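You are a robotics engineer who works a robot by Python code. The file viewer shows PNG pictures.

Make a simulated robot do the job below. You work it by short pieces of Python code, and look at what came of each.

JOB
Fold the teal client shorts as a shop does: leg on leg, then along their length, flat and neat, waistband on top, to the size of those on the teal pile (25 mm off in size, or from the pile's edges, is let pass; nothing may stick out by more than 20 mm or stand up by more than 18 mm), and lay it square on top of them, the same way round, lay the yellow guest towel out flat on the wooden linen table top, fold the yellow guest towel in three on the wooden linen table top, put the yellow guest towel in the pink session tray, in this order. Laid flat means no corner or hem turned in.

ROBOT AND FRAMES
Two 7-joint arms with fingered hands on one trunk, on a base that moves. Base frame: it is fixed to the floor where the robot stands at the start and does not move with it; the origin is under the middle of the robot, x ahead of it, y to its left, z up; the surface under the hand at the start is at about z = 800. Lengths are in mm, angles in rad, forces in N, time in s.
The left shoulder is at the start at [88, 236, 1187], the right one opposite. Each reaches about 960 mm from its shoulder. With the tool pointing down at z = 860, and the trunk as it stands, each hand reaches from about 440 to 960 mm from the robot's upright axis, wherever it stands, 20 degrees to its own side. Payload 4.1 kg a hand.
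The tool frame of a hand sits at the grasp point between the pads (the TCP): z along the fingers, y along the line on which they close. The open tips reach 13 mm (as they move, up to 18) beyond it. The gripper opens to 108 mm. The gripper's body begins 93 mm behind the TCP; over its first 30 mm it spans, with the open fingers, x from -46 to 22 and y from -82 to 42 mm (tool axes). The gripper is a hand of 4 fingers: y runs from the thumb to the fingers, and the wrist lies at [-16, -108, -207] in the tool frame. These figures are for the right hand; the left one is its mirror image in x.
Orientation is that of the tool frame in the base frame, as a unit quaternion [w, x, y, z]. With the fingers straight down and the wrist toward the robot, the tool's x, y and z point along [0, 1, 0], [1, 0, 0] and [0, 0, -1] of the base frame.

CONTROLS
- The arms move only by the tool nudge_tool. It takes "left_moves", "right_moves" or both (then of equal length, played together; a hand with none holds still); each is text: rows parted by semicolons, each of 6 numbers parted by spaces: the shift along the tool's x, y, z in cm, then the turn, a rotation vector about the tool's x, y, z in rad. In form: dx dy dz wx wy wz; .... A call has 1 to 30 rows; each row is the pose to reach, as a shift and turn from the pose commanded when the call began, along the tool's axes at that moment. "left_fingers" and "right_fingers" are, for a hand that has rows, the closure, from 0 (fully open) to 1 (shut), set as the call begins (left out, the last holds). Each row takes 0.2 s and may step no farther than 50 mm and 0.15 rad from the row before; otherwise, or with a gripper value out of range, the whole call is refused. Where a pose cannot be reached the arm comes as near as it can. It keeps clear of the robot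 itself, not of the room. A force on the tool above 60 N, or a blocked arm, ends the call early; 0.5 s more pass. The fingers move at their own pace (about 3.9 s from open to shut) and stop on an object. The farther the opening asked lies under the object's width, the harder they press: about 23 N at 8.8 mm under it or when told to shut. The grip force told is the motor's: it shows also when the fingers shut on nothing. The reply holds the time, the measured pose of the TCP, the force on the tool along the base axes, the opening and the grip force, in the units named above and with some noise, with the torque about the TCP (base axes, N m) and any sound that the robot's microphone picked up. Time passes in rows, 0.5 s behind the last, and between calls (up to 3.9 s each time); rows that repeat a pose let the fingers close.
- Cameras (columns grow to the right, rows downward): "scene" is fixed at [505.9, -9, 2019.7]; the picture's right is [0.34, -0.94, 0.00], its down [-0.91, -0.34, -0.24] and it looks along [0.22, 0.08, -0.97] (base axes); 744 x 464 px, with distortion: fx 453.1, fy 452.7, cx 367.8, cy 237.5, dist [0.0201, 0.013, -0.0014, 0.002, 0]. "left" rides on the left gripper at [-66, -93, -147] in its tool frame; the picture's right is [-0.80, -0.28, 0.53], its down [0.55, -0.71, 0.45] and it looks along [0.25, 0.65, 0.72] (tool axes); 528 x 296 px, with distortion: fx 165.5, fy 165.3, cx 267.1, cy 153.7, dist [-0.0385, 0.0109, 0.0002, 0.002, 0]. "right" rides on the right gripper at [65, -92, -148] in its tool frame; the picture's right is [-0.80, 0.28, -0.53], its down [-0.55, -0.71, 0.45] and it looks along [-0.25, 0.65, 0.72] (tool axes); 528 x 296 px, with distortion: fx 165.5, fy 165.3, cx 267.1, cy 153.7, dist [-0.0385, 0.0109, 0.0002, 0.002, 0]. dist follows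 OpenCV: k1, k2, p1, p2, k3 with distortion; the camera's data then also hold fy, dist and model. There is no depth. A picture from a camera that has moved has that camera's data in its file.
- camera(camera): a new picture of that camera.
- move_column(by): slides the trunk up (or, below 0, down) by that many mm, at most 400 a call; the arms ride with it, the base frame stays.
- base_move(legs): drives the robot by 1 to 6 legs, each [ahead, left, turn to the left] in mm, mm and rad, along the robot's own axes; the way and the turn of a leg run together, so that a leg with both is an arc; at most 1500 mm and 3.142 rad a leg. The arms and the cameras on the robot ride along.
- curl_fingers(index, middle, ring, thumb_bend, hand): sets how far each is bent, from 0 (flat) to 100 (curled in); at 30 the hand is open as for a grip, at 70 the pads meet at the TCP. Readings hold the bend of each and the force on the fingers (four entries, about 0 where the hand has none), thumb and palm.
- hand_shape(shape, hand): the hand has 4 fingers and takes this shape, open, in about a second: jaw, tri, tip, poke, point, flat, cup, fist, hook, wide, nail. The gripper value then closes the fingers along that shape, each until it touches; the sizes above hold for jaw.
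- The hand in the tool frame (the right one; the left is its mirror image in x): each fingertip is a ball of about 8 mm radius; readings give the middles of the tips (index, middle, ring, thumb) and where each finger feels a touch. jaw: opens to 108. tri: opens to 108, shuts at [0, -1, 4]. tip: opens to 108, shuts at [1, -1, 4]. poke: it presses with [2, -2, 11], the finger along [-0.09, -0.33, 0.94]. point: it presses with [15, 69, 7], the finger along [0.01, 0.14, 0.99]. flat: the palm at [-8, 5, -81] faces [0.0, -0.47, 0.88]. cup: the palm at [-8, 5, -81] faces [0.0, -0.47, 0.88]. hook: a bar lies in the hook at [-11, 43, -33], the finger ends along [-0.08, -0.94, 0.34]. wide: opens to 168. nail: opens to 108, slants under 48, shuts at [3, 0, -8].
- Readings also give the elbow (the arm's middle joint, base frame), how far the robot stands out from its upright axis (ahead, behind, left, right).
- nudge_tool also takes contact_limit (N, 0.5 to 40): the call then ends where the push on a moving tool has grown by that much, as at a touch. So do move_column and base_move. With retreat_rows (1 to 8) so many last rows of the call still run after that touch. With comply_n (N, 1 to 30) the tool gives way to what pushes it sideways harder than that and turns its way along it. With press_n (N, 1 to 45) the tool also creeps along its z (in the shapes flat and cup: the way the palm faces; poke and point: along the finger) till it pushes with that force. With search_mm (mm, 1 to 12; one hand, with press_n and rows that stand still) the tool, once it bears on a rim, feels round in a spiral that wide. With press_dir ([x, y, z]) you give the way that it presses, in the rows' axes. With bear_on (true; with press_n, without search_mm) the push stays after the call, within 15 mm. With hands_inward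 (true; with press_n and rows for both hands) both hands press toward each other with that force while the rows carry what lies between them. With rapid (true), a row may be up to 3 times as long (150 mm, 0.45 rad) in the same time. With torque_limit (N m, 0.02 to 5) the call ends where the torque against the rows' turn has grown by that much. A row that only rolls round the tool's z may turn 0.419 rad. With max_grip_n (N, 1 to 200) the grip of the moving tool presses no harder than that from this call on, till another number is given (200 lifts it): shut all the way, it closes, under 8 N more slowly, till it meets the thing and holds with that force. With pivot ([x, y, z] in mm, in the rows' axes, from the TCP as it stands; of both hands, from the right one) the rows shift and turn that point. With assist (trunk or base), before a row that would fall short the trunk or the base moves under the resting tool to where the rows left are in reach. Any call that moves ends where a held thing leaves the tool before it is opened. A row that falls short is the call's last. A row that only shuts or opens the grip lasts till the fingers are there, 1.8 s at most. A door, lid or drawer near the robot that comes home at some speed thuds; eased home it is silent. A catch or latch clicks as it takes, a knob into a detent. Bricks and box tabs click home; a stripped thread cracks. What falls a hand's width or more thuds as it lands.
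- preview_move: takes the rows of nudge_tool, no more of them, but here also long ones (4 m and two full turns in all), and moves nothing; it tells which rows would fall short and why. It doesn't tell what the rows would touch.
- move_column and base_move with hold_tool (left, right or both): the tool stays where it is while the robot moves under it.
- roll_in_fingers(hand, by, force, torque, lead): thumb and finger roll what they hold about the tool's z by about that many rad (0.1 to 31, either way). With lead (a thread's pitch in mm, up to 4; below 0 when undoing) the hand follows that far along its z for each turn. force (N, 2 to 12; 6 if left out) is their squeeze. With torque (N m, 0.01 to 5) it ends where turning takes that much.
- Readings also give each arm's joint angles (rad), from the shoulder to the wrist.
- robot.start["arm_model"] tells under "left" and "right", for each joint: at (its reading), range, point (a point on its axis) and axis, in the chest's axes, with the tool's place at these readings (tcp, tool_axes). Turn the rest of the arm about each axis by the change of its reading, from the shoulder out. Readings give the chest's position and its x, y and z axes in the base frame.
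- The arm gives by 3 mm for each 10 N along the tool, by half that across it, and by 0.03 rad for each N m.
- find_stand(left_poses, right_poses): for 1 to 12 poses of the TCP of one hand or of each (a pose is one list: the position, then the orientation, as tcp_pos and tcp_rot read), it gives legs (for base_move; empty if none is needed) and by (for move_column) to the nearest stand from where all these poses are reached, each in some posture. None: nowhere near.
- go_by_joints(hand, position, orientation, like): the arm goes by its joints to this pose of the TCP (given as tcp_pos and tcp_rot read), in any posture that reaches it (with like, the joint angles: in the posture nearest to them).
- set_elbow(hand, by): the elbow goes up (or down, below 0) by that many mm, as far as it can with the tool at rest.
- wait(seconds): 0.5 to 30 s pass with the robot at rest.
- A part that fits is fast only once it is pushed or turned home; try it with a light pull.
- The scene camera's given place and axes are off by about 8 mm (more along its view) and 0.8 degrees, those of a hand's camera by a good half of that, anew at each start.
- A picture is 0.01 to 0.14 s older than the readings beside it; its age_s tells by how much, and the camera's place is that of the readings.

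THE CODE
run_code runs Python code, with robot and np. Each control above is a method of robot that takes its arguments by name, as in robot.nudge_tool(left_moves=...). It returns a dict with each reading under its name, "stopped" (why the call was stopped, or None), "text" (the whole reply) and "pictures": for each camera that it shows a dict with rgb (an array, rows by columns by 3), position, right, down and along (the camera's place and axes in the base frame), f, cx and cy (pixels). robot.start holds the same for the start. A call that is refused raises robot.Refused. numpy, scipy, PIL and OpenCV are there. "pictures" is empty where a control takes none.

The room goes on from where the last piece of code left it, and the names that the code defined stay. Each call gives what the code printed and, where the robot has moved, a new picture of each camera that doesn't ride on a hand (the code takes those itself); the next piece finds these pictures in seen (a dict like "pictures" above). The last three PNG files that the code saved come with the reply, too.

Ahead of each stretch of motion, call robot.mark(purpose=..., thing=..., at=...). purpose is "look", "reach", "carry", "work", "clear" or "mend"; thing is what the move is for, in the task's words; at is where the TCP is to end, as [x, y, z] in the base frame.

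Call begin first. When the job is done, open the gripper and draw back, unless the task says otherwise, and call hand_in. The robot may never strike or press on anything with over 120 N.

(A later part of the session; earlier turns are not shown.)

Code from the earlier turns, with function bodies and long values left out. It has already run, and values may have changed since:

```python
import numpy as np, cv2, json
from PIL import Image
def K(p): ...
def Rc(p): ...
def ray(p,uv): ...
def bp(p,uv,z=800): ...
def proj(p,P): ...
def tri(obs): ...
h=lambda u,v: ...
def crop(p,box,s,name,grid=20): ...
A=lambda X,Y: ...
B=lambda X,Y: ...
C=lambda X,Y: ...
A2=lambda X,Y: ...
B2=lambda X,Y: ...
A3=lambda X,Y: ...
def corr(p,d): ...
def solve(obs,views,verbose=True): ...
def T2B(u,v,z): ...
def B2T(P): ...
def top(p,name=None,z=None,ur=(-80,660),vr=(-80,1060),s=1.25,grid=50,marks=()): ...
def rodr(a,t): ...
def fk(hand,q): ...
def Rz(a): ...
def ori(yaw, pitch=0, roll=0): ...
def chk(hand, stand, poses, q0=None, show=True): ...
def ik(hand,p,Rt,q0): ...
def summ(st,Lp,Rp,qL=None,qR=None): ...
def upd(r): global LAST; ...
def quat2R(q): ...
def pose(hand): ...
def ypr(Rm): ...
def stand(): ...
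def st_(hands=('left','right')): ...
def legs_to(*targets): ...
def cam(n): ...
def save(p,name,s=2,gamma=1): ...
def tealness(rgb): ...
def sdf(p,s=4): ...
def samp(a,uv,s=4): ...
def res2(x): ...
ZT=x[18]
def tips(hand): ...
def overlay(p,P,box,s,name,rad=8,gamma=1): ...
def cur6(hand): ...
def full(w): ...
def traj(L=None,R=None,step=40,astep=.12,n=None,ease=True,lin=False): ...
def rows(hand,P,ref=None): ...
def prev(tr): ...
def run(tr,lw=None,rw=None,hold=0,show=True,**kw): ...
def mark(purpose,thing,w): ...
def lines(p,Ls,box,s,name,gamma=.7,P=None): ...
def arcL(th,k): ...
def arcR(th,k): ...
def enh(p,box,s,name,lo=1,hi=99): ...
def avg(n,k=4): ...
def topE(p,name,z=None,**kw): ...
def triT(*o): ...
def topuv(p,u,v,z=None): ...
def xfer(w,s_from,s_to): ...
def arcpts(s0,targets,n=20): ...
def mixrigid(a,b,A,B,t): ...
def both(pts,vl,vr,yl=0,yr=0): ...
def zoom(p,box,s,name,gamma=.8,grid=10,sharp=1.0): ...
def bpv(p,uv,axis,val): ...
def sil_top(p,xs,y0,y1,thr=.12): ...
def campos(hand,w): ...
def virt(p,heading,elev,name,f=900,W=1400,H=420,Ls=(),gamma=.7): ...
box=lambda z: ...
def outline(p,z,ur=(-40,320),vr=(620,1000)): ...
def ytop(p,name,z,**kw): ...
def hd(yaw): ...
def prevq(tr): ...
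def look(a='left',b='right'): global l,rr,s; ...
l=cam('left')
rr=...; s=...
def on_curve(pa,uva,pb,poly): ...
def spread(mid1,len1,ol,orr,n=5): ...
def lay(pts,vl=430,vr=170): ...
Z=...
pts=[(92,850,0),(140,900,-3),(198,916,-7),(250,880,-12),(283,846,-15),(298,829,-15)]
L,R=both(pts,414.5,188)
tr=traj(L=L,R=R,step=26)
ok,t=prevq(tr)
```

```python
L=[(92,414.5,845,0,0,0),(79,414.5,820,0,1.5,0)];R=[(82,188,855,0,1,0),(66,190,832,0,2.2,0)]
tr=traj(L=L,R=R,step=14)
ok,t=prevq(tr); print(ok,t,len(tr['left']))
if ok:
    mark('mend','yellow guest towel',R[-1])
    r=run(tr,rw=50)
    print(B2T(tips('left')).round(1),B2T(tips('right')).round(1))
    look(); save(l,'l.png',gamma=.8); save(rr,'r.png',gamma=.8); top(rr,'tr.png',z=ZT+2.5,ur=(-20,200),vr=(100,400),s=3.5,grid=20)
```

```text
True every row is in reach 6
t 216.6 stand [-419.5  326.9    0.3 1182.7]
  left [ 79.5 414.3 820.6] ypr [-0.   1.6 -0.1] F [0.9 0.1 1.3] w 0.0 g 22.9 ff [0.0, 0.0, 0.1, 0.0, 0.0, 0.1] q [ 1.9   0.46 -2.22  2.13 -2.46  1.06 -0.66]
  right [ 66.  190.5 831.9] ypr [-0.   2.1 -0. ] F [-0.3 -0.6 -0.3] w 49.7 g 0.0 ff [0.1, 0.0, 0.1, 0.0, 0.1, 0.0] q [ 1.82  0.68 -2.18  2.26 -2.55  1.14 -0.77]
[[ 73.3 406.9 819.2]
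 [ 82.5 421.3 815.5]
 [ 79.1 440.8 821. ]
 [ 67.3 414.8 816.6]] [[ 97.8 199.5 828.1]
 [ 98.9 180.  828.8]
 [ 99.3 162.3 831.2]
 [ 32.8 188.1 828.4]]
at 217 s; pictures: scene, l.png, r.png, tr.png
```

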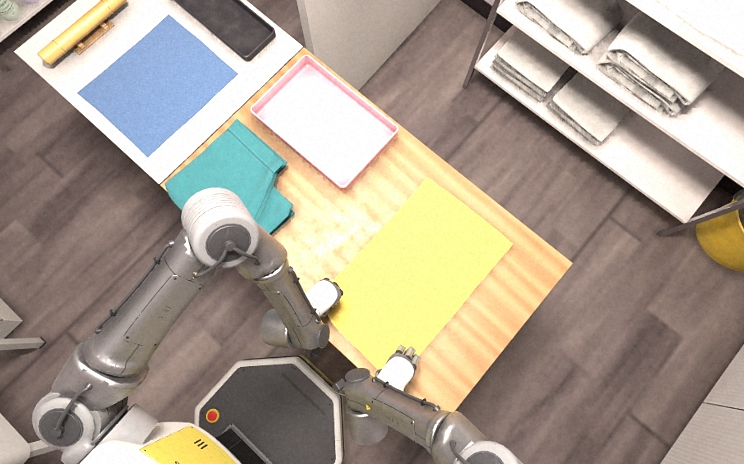

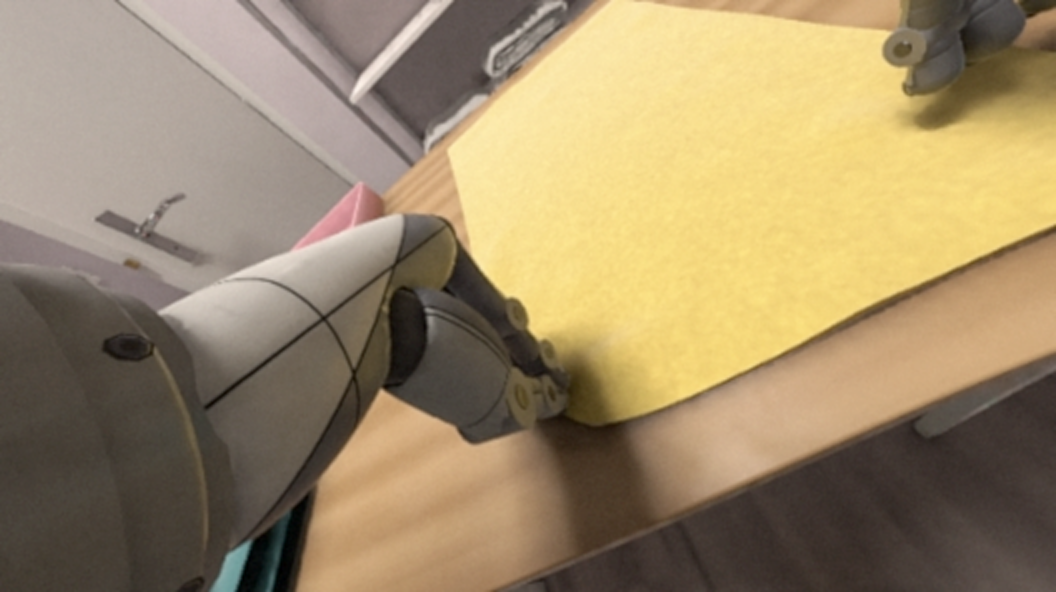

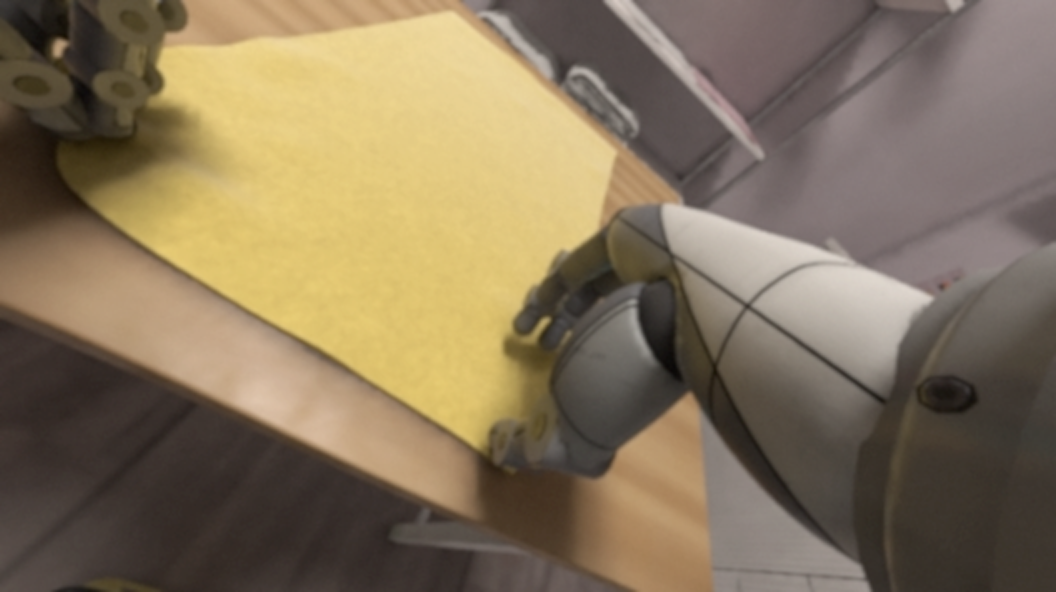

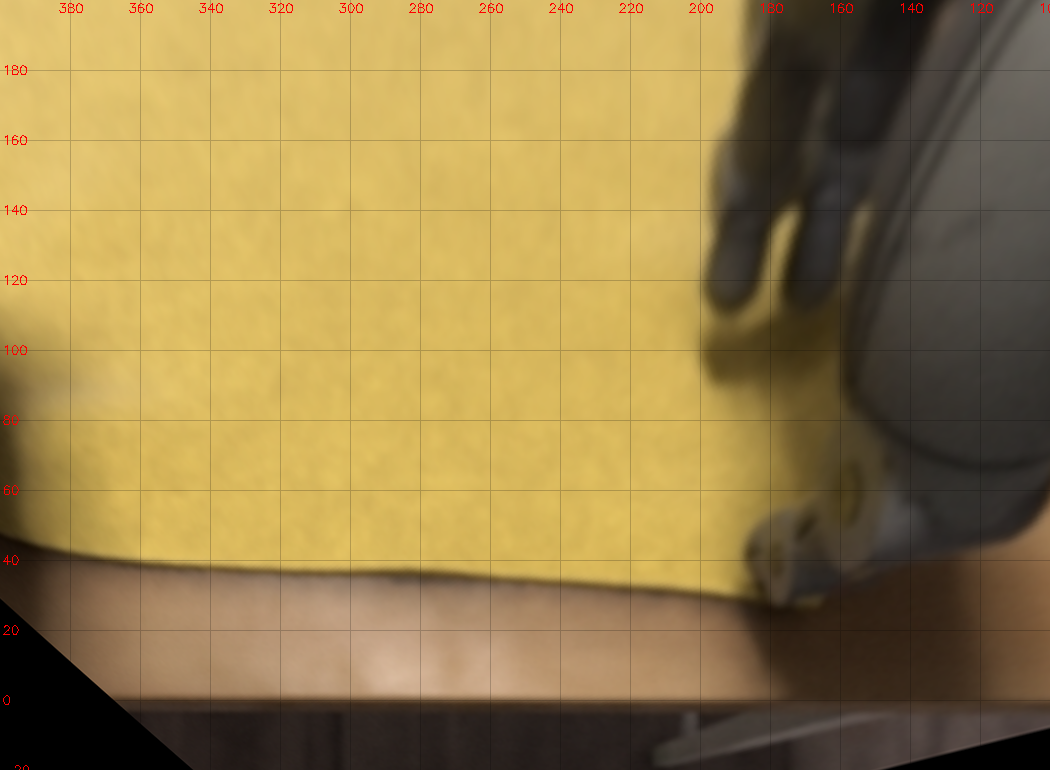

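```python
tr=traj(R=[(71,195,819.5,0,2.2,0)],n=2,ease=False)
r=run(tr)
r=upd(robot.nudge_tool(right_moves=Z(4),press_n=9)); st_(('right',))
print(B2T(tips('right')).round(1))
mv=';'.join('0 %.2f 0 0 0 0'%min(2.6,0.3*(i+1)) for i in range(11))
r=upd(robot.nudge_tool(right_moves=mv,right_fingers=1.0,press_n=9)); st_(('right',))
print(B2T(tips('right')).round(1))
look(); zoom(l,(400,0,528,110),7,'zl.png',gamma=.7); zoom(rr,(170,130,330,250),6,'zr.png',gamma=.7); top(s,'t.png',ur=(-30,640),vr=(0,650),s=1.6)
```

```text
t 217.5 stand [-419.5  326.9    0.3 1182.7]
  right [ 71.1 195.2 819.2] ypr [-0.   2.  -0.1] F [-0.6  0.1  0.3] w 49.7 g 0.0 ff [0.0, 0.0, 0.0, 0.0, 0.1, 0.0] q [ 1.79  0.66 -2.17  2.23 -2.56  1.14 -0.78]
t 218.8 stand [-419.5  326.9    0.3 1182.8]
  right [ 71.  194.7 815.6] ypr [ 0.1  1.7 -0.1] F [ 0.  -3.2 11.5] w 49.3 g 0.0 ff [0.0, 0.1, 0.0, 0.0, 0.1, 0.1] q [ 1.78  0.66 -2.18  2.22 -2.56  1.13 -0.78]
[[103.1 202.7 811.5]
 [103.6 185.2 812.2]
 [104.3 166.5 814.8]
 [ 37.8 192.2 812.3]]
t 221.5 stand [-419.6  326.8    0.3 1182.8]
  right [ 96.8 195.3 816.4] ypr [ 0.1  2.2 -0.1] F [-2.8 -0.4  9.7] w 1.8 g 23.5 ff [0.0, 0.0, 0.0, 0.0, 0.0, 0.0] q [ 1.8   0.67 -2.18  2.15 -2.55  1.06 -0.83]
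[[ 96.5 204.7 813.2]
 [ 99.4 185.2 812.8]
 [ 98.1 167.3 815.4]
 [ 78.9 194.8 813.9]]
at 221 s; pictures: scene, zl.png, zr.png, t.png
```

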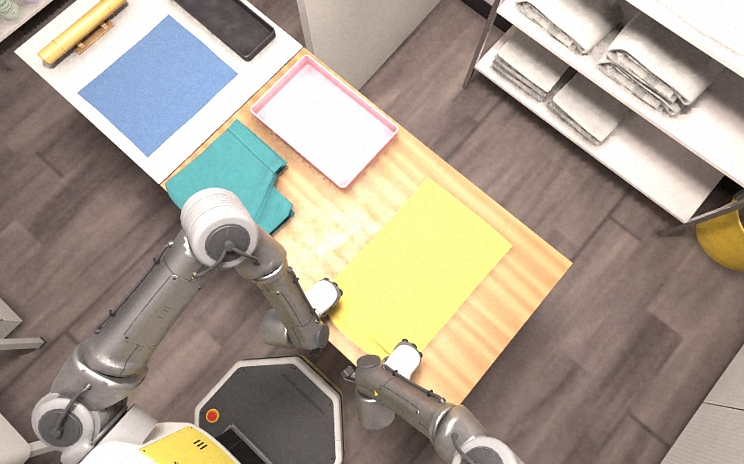

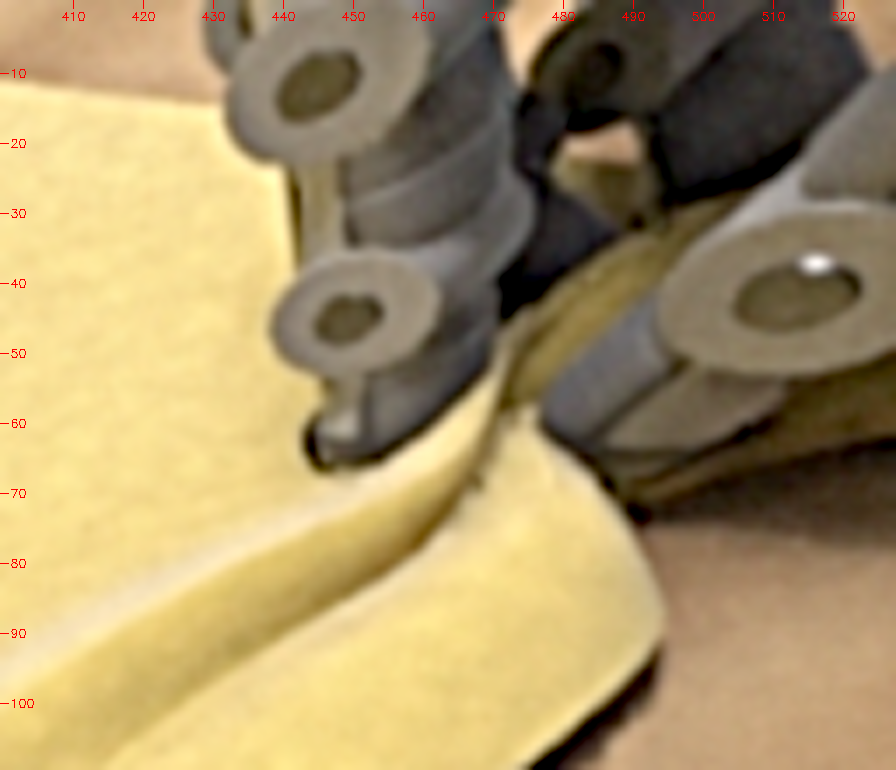

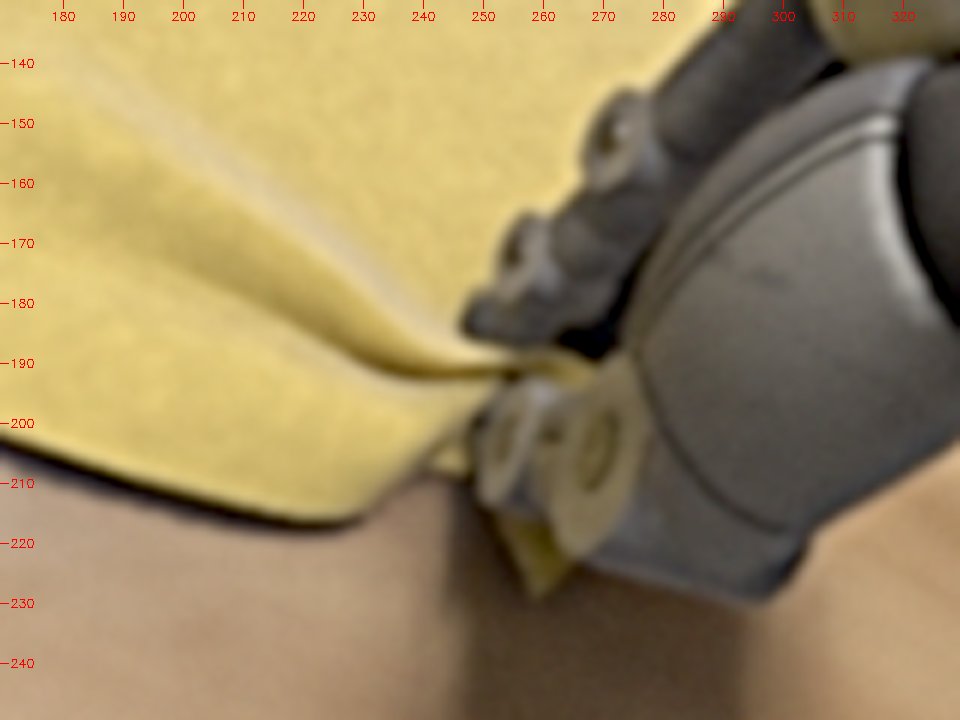

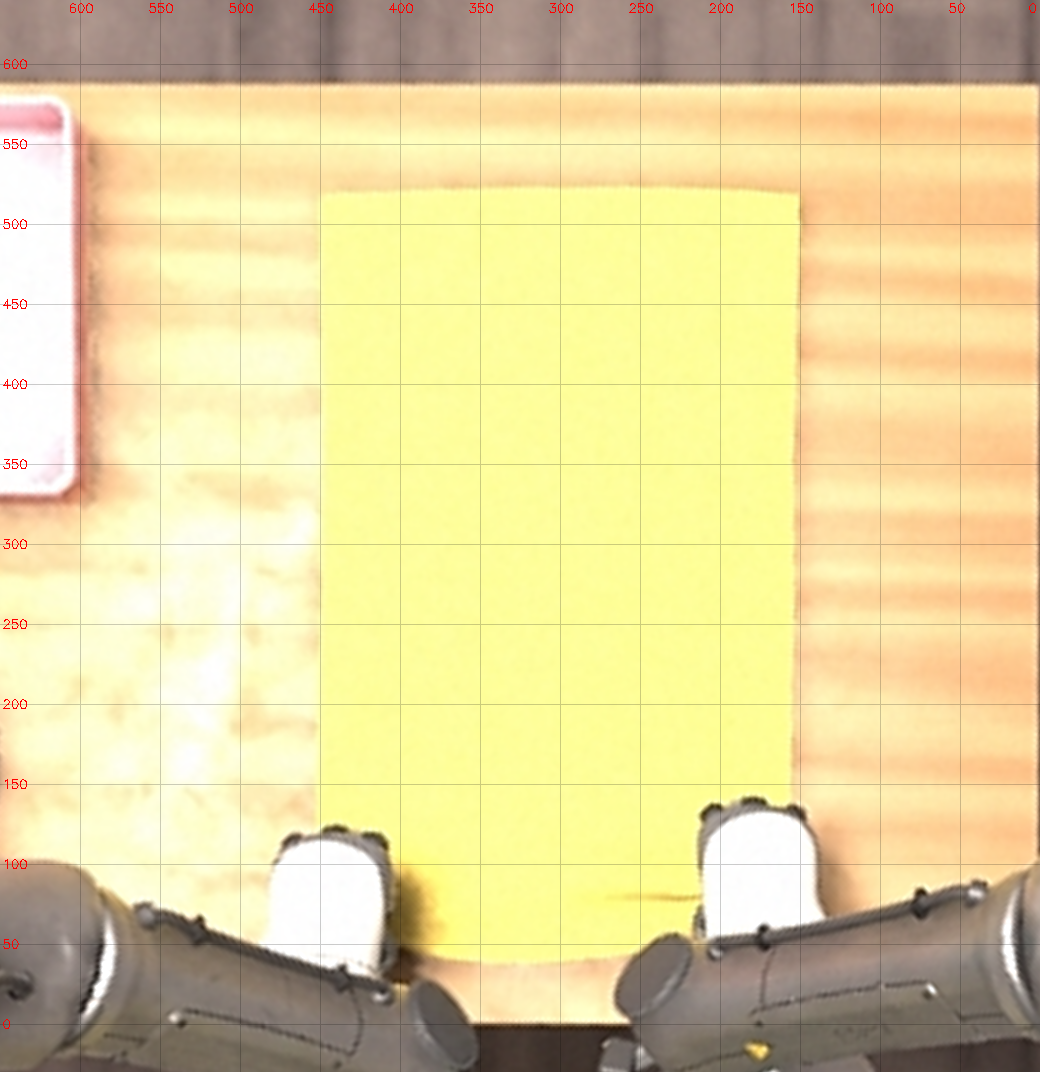

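```python
pl=[(92,850,0),(140,899,-3),(198,915,-7),(250,880,-12),(283,846,-15),(298,829,-15)]
pr=[(107,846,0),(148,887,-3),(196,899,-7),(241,871,-12),(270,843,-15),(283,829,-15)]
L=[(u,415,z,0,p) for u,z,p in pl]; R=[(u,v,z,0,p) for (u,z,p),v in zip(pr,(194,192,190,189,189,189))]
tr=traj(L=L,R=R,step=24)
ok,t=prevq(tr); print(ok,t,len(tr['left']))
if ok:
    mark('work','yellow guest towel',R[-1])
    r=run(tr)
    print(B2T(tips('left')).round(1),B2T(tips('right')).round(1))
    look(); save(l,'l.png',gamma=.8); save(rr,'r.png',gamma=.8); top(s,'t.png',ur=(-30,640),vr=(0,650),s=1.6)
```

```text
True every row is in reach 16
t 225.2 stand [-419.6  326.8    0.3 1182.9]
  left [298.1 415.  829. ] ypr [  0.  -15.3   0.1] F [0.5 0.3 1. ] w 0.0 g 23.3 ff [0.1, 0.0, 0.1, 0.1, 0.0, 0.0] q [ 1.67  0.56 -2.08  1.12 -1.36  0.71 -2.25]
  right [283.1 188.1 827. ] ypr [ -0.  -15.    0.2] F [-2.2  0.5  3. ] w 0.0 g 22.7 ff [0.1, 0.0, 0.0, 0.0, 0.1, 0.0] q [ 1.65  0.7  -2.07  1.25 -1.45  0.68 -2.23]
[[291.8 407.6 829.5]
 [299.5 422.1 823.2]
 [297.8 441.5 829.6]
 [283.2 414.5 829.3]] [[282.5 196.2 823.1]
 [284.  179.6 819.9]
 [284.  160.1 825.5]
 [265.4 187.9 828.8]]
at 225 s; pictures: scene, l.png, r.png, t.png
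```

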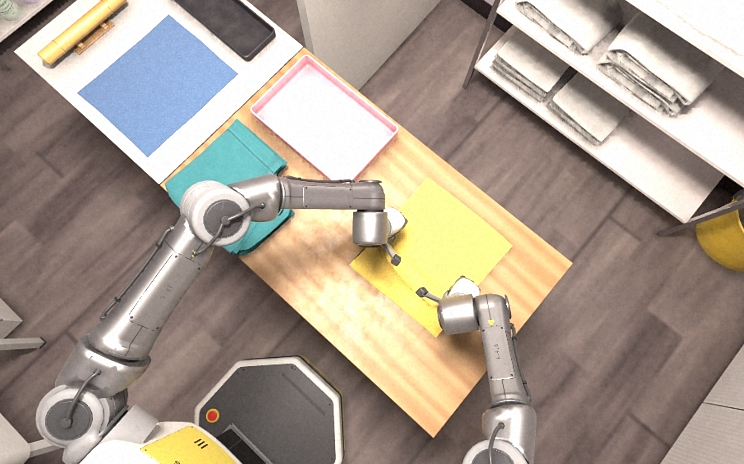

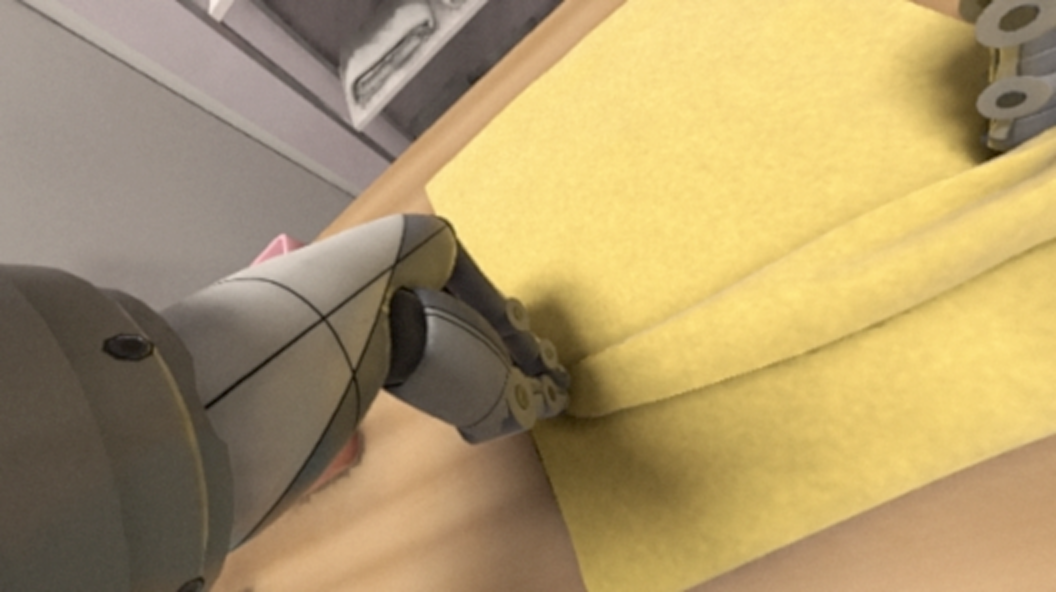

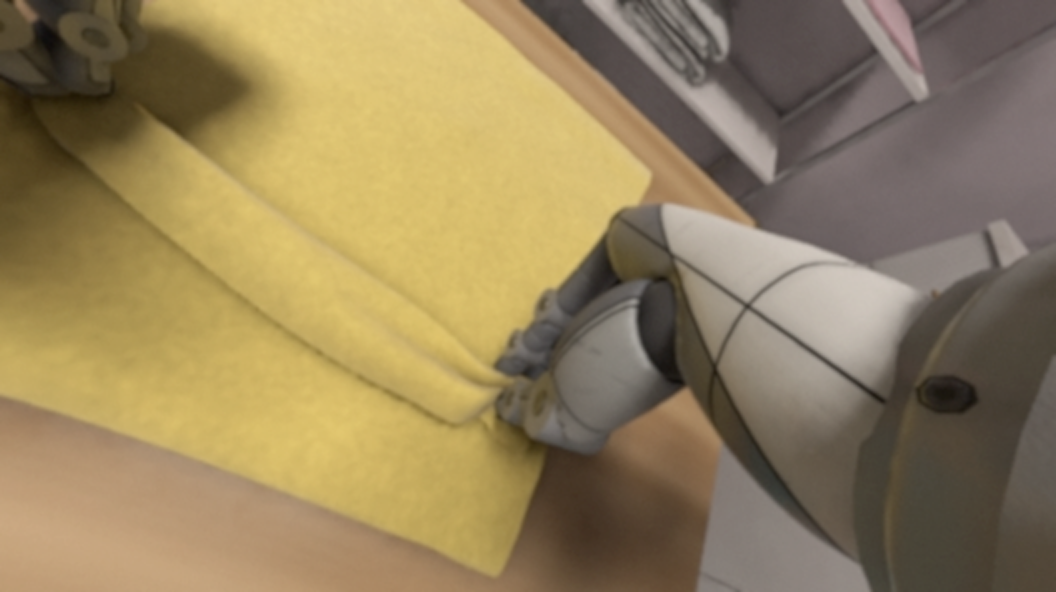

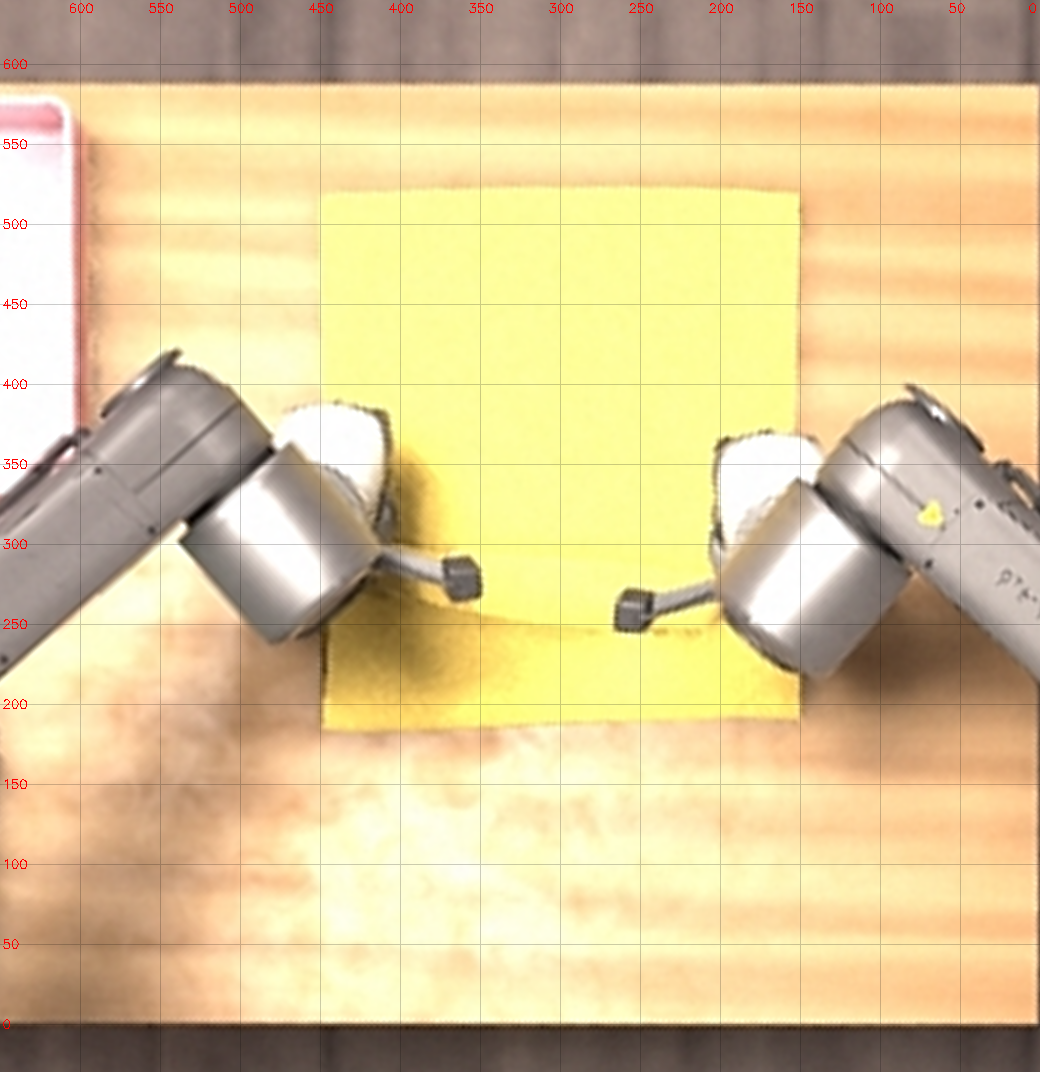

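```python
L=[(306,415,834,0,-15),(312,415,838,0,-15)];R=[(286,189,834,0,-15),(292,189,838,0,-15)]
tr=traj(L=L,R=R,n=5,ease=False)
mark('clear','yellow guest towel',R[-1])
r=run(tr,lw=56,rw=56,hold=1)
print(B2T(tips('left')).round(1),B2T(tips('right')).round(1))
look(); save(l,'l.png',gamma=.8); save(rr,'r.png',gamma=.8); top(s,'t.png',ur=(100,640),vr=(50,550),s=2)
```

```text
t 226.5 stand [-419.5  326.9    0.3 1182.8]
  left [312.5 414.6 836.7] ypr [  0.1 -15.1  -0.2] F [-0.   0.9  0.1] w 56.3 g 0.0 ff [0.0, 0.1, 0.0, 0.1, 0.0, 0.0] q [ 1.66  0.55 -2.05  1.07 -1.33  0.73 -2.31]
  right [292.3 189.3 836.9] ypr [  0.1 -15.    0.2] F [ 0.  -0.4 -1. ] w 56.3 g 0.1 ff [0.1, 0.0, 0.1, 0.0, 0.0, 0.0] q [ 1.66  0.7  -2.05  1.22 -1.42  0.7  -2.27]
[[345.3 405.7 822.6]
 [346.4 424.6 823.8]
 [348.1 443.  826.8]
 [276.3 418.4 842.7]] [[325.6 197.6 823.6]
 [326.1 179.  823.2]
 [327.4 161.2 828.2]
 [255.5 185.1 843.3]]
at 227 s; pictures: scene, l.png, r.png, t.png
```

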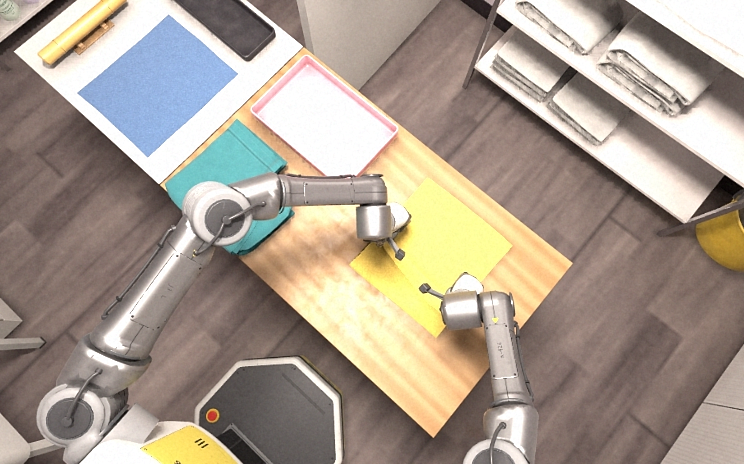

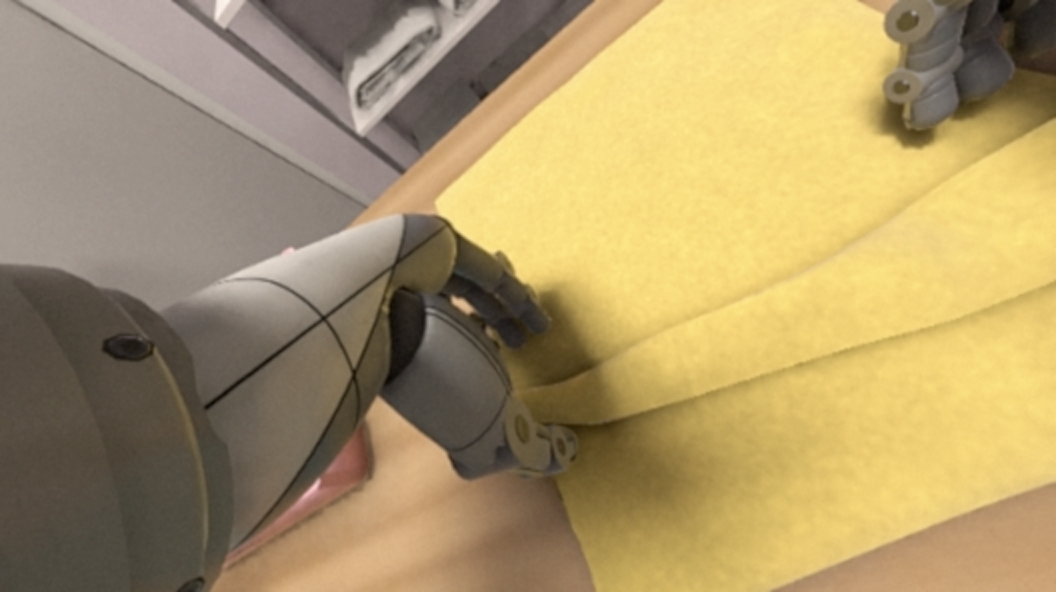

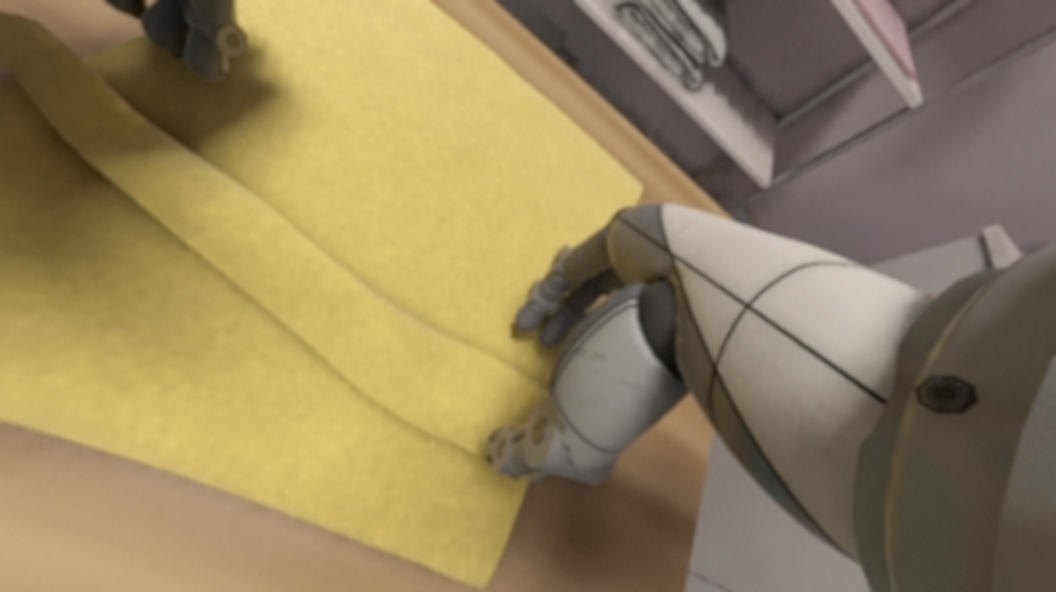

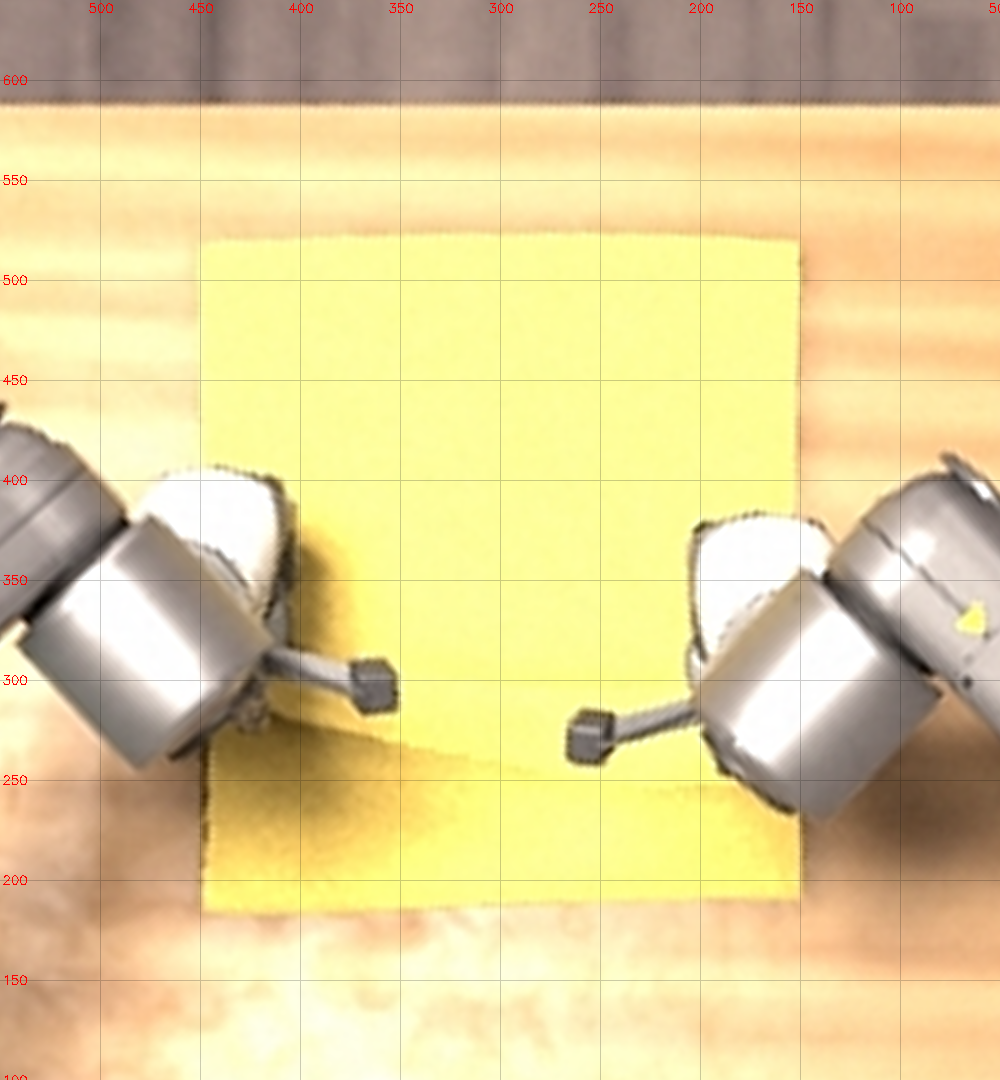

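```python
zoom(l,(220,140,380,260),6,'zl.png',gamma=.6,sharp=1.5); zoom(rr,(0,0,150,130),7,'zr.png',gamma=.6,sharp=1.5)
a=top(l,None,z=ZT+9,ur=(170,400),vr=(130,480),s=3,grid=0); b=top(rr,None,z=ZT+9,ur=(170,400),vr=(130,480),s=3,grid=0)
def enh(a):
    g=a.astype(np.float32).mean(2); d=g-cv2.GaussianBlur(g,(0,0),14); return np.clip(128+6*cv2.GaussianBlur(d,(0,0),1.5),0,255).astype(np.uint8)
def gridon(im,ur,vr,s,g=20):
    im=np.ascontiguousarray(np.dstack([im]*3) if im.ndim==2 else im.copy())
    for u in range(int(np.ceil(ur[0]/g))*g,int(ur[1]),g):
        y=int(round((ur[1]-u)*s)); cv2.line(im,(0,y),(10,y),(255,0,0),1); cv2.putText(im,str(u),(12,y+4),0,.42,(255,0,0),1)
    for v in range(int(np.ceil(vr[0]/g))*g,int(vr[1]),g):
        x=int(round((vr[1]-v)*s)); cv2.line(im,(x,0),(x,10),(255,0,0),1); cv2.putText(im,str(v),(x-12,22),0,.42,(255,0,0),1)
    return im
Image.fromarray(np.vstack([gridon(enh(x),(170,400),(130,480),3) for x in (a,b)])).save('t.png')
```

```text
at 227 s; pictures: zl.png, zr.png, t.png
```

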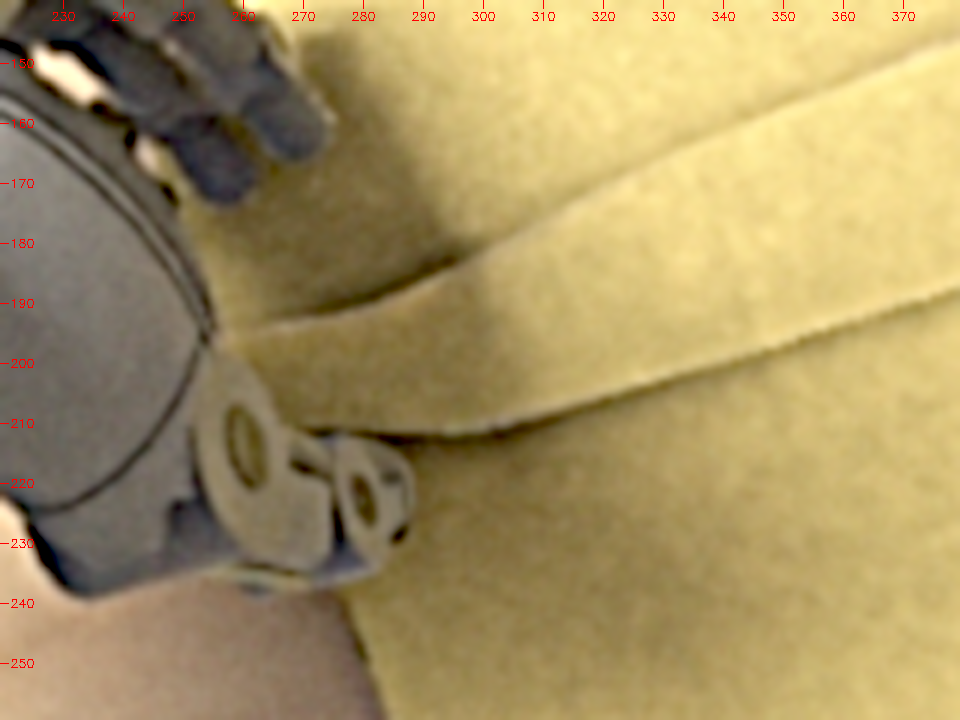

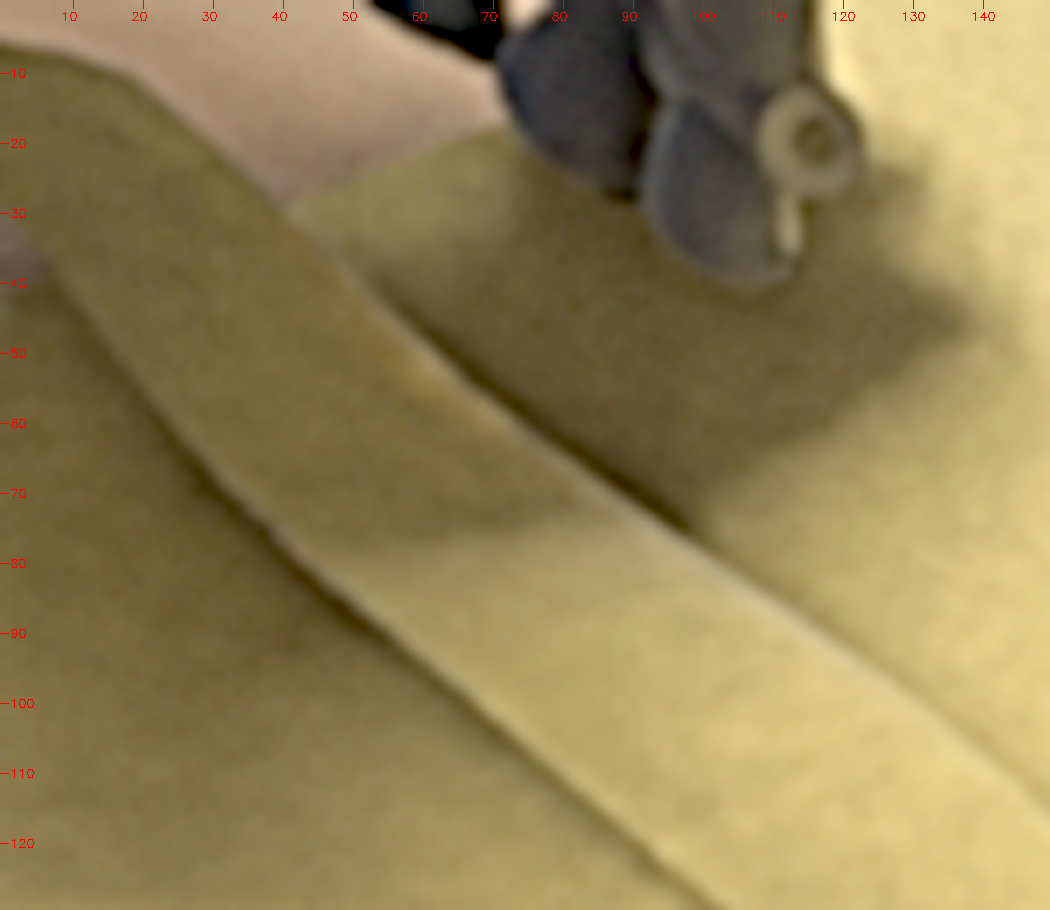

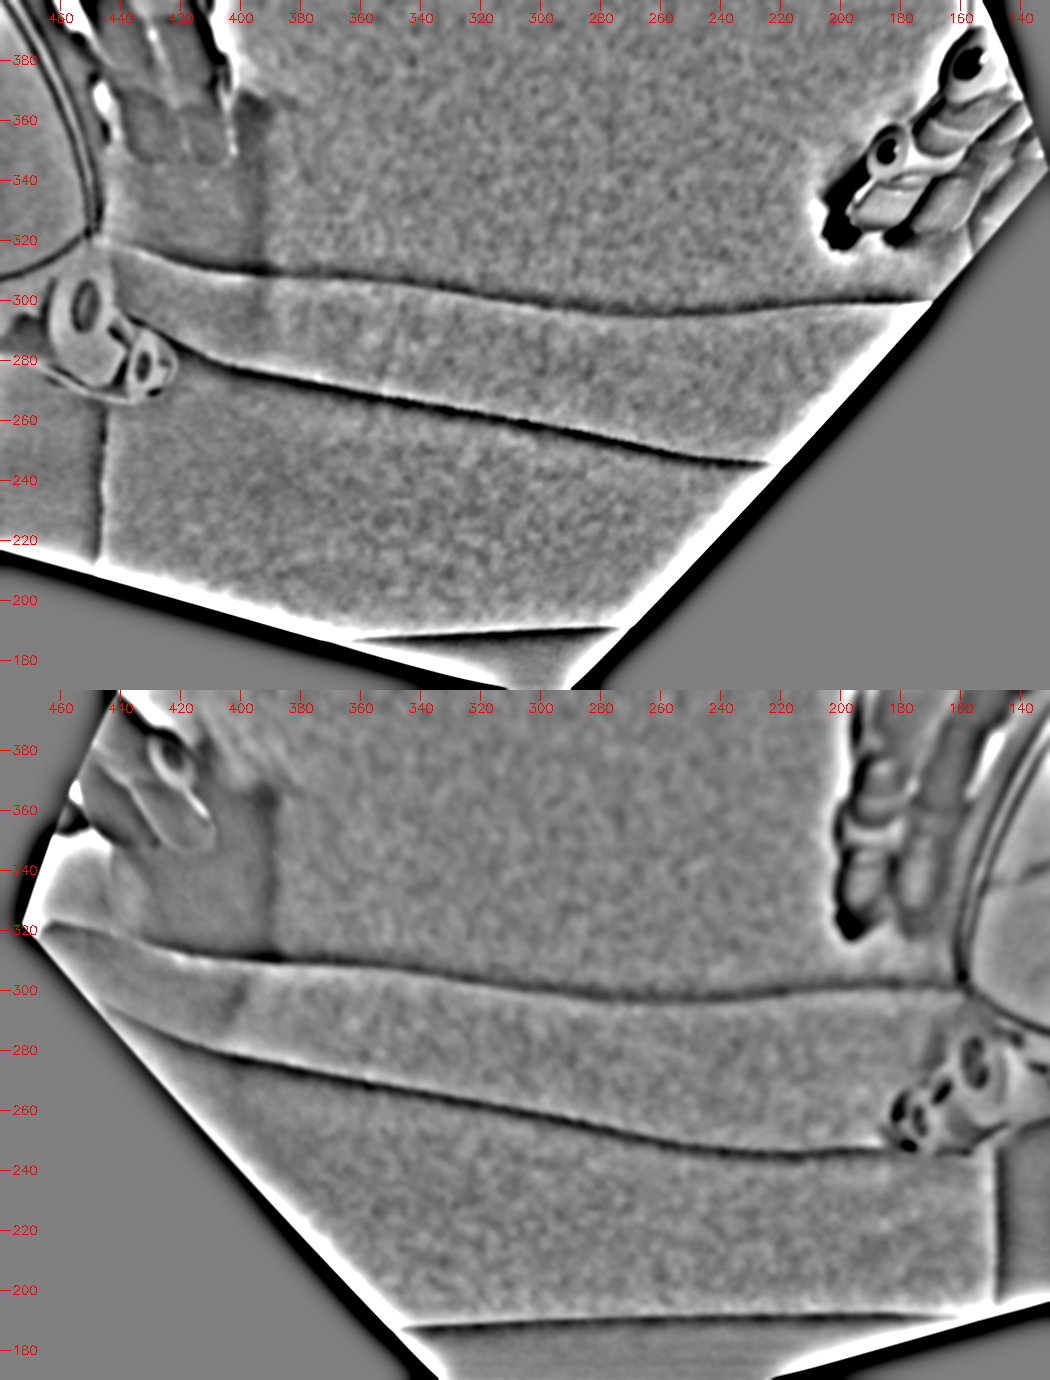

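```python
L=[(296,412,852,0,-9),(256,406,848,0,-2),(238,403,824,0,1.8)];R=[(278,191,850,0,-9),(238,195,846,0,-2),(221,197,824,0,1.8)]
tr=traj(L=L,R=R,step=16)
ok,t=prevq(tr); print(ok,t,len(tr['left']))
if ok:
    mark('mend','yellow guest towel',R[-1])
    r=run(tr,lw=13,rw=13)
    print(B2T(tips('left')).round(1),B2T(tips('right')).round(1))
    look(); save(l,'l.png',gamma=.8); save(rr,'r.png',gamma=.8)
```

```text
True every row is in reach 8
t 228.5 stand [-419.5  326.9    0.3 1181.6]
  left [238.2 402.9 824.6] ypr [-0.1  2.2  0.4] F [1.4 0.7 0.4] w 12.2 g 0.1 ff [0.1, 0.0, 0.0, 0.1, 0.0, 0.0] q [ 1.82  0.53 -2.17  1.62 -2.21  0.74 -1.21]
  right [221.  197.2 824.3] ypr [-0.   2.1  0.1] F [0.  0.  0.1] w 11.5 g 0.0 ff [0.0, 0.1, 0.0, 0.0, 0.0, 0.0] q [ 1.74  0.73 -2.09  1.75 -2.33  0.81 -1.25]
[[251.4 393.9 820.7]
 [251.9 413.3 821.6]
 [252.6 430.9 825.1]
 [225.3 403.  821.1]] [[235.5 204.8 819.9]
 [235.5 186.8 820.7]
 [236.2 169.2 825.4]
 [207.1 197.  819.9]]
at 229 s; pictures: scene, l.png, r.png
```

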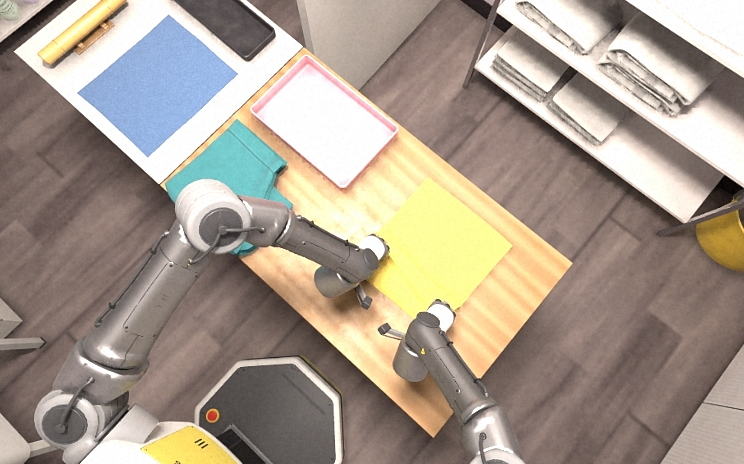

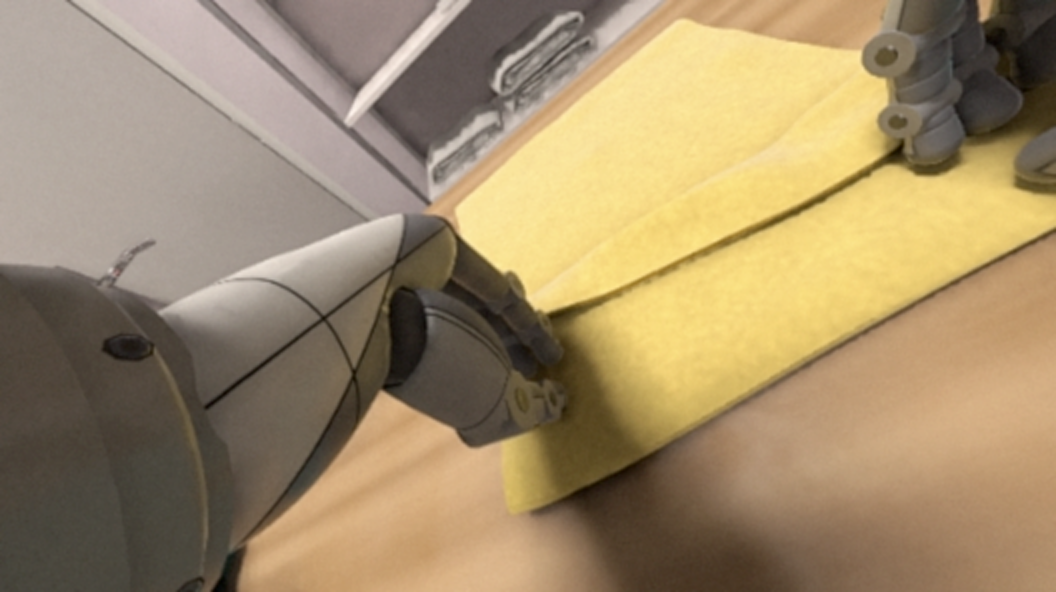

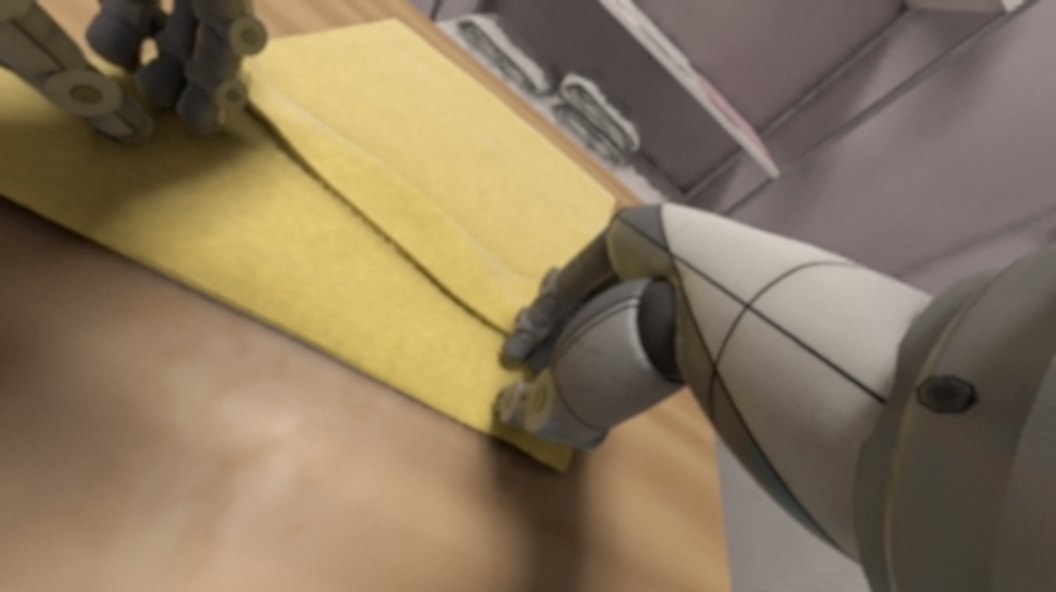

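```python
r=upd(robot.nudge_tool(left_moves=Z(4),right_moves=Z(4),press_n=5)); st_()
print(B2T(tips('left')).round(1),B2T(tips('right')).round(1))
mv=';'.join('0 %.2f 0 0 0 0'%min(4.8,0.28*(i+1.5)) for i in range(18))
r=upd(robot.nudge_tool(left_moves=mv,right_moves=mv,left_fingers=0.0,right_fingers=0.0,press_n=5)); st_()
print(B2T(tips('left')).round(1),B2T(tips('right')).round(1))
look(); save(l,'l.png',gamma=.8); save(rr,'r.png',gamma=.8); top(s,'t.png',ur=(100,640),vr=(50,550),s=2)
```

```text
t 229.8 stand [-419.5  326.9    0.3 1181.7]
  left [238.4 402.7 818.8] ypr [-0.1  2.2  0.4] F [2.  1.9 1.9] w 13.3 g 0.0 ff [0.0, 0.1, 0.1, 0.0, 0.0, 0.1] q [ 1.81  0.52 -2.17  1.61 -2.22  0.74 -1.2 ]
  right [221.  197.2 820.3] ypr [-0.   2.1 -0. ] F [-0.1 -0.   2.3] w 13.6 g 0.1 ff [0.0, 0.0, 0.0, 0.1, 0.0, 0.1] q [ 1.73  0.73 -2.09  1.75 -2.34  0.8  -1.25]
[[252.4 394.5 814.9]
 [252.  413.1 815.8]
 [252.7 430.8 819.3]
 [224.1 403.2 815. ]] [[235.1 205.7 816.2]
 [235.5 186.8 816.7]
 [236.2 169.2 821.5]
 [205.8 197.4 816.4]]
t 233.9 stand [-419.5  326.9    0.3 1181.6]
  left [285.  403.3 817.5] ypr [-0.1  1.6  0.1] F [0.7 1.1 7.1] w 105.3 g 0.0 ff [0.0, 0.0, 0.0, 0.1, 0.1, 0.0] q [ 1.78  0.5  -2.19  1.41 -2.06  0.62 -1.4 ]
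  right [269.7 196.9 816.7] ypr [ 0.1  2.5 -0. ] F [-2.8 -1.1  3.9] w 103.9 g 0.1 ff [0.0, 0.1, 0.0, 0.0, 0.1, 0.0] q [ 1.71  0.68 -2.1   1.56 -2.24  0.69 -1.38]
[[346.5 394.1 814.6]
 [346.2 413.4 815.3]
 [347.4 431.  818.7]
 [226.8 411.  812.6]] [[323.5 205.4 812.6]
 [331.7 187.2 816. ]
 [331.  168.9 819.5]
 [208.6 189.8 812.5]]
at 234 s; pictures: scene, l.png, r.png, t.png
```

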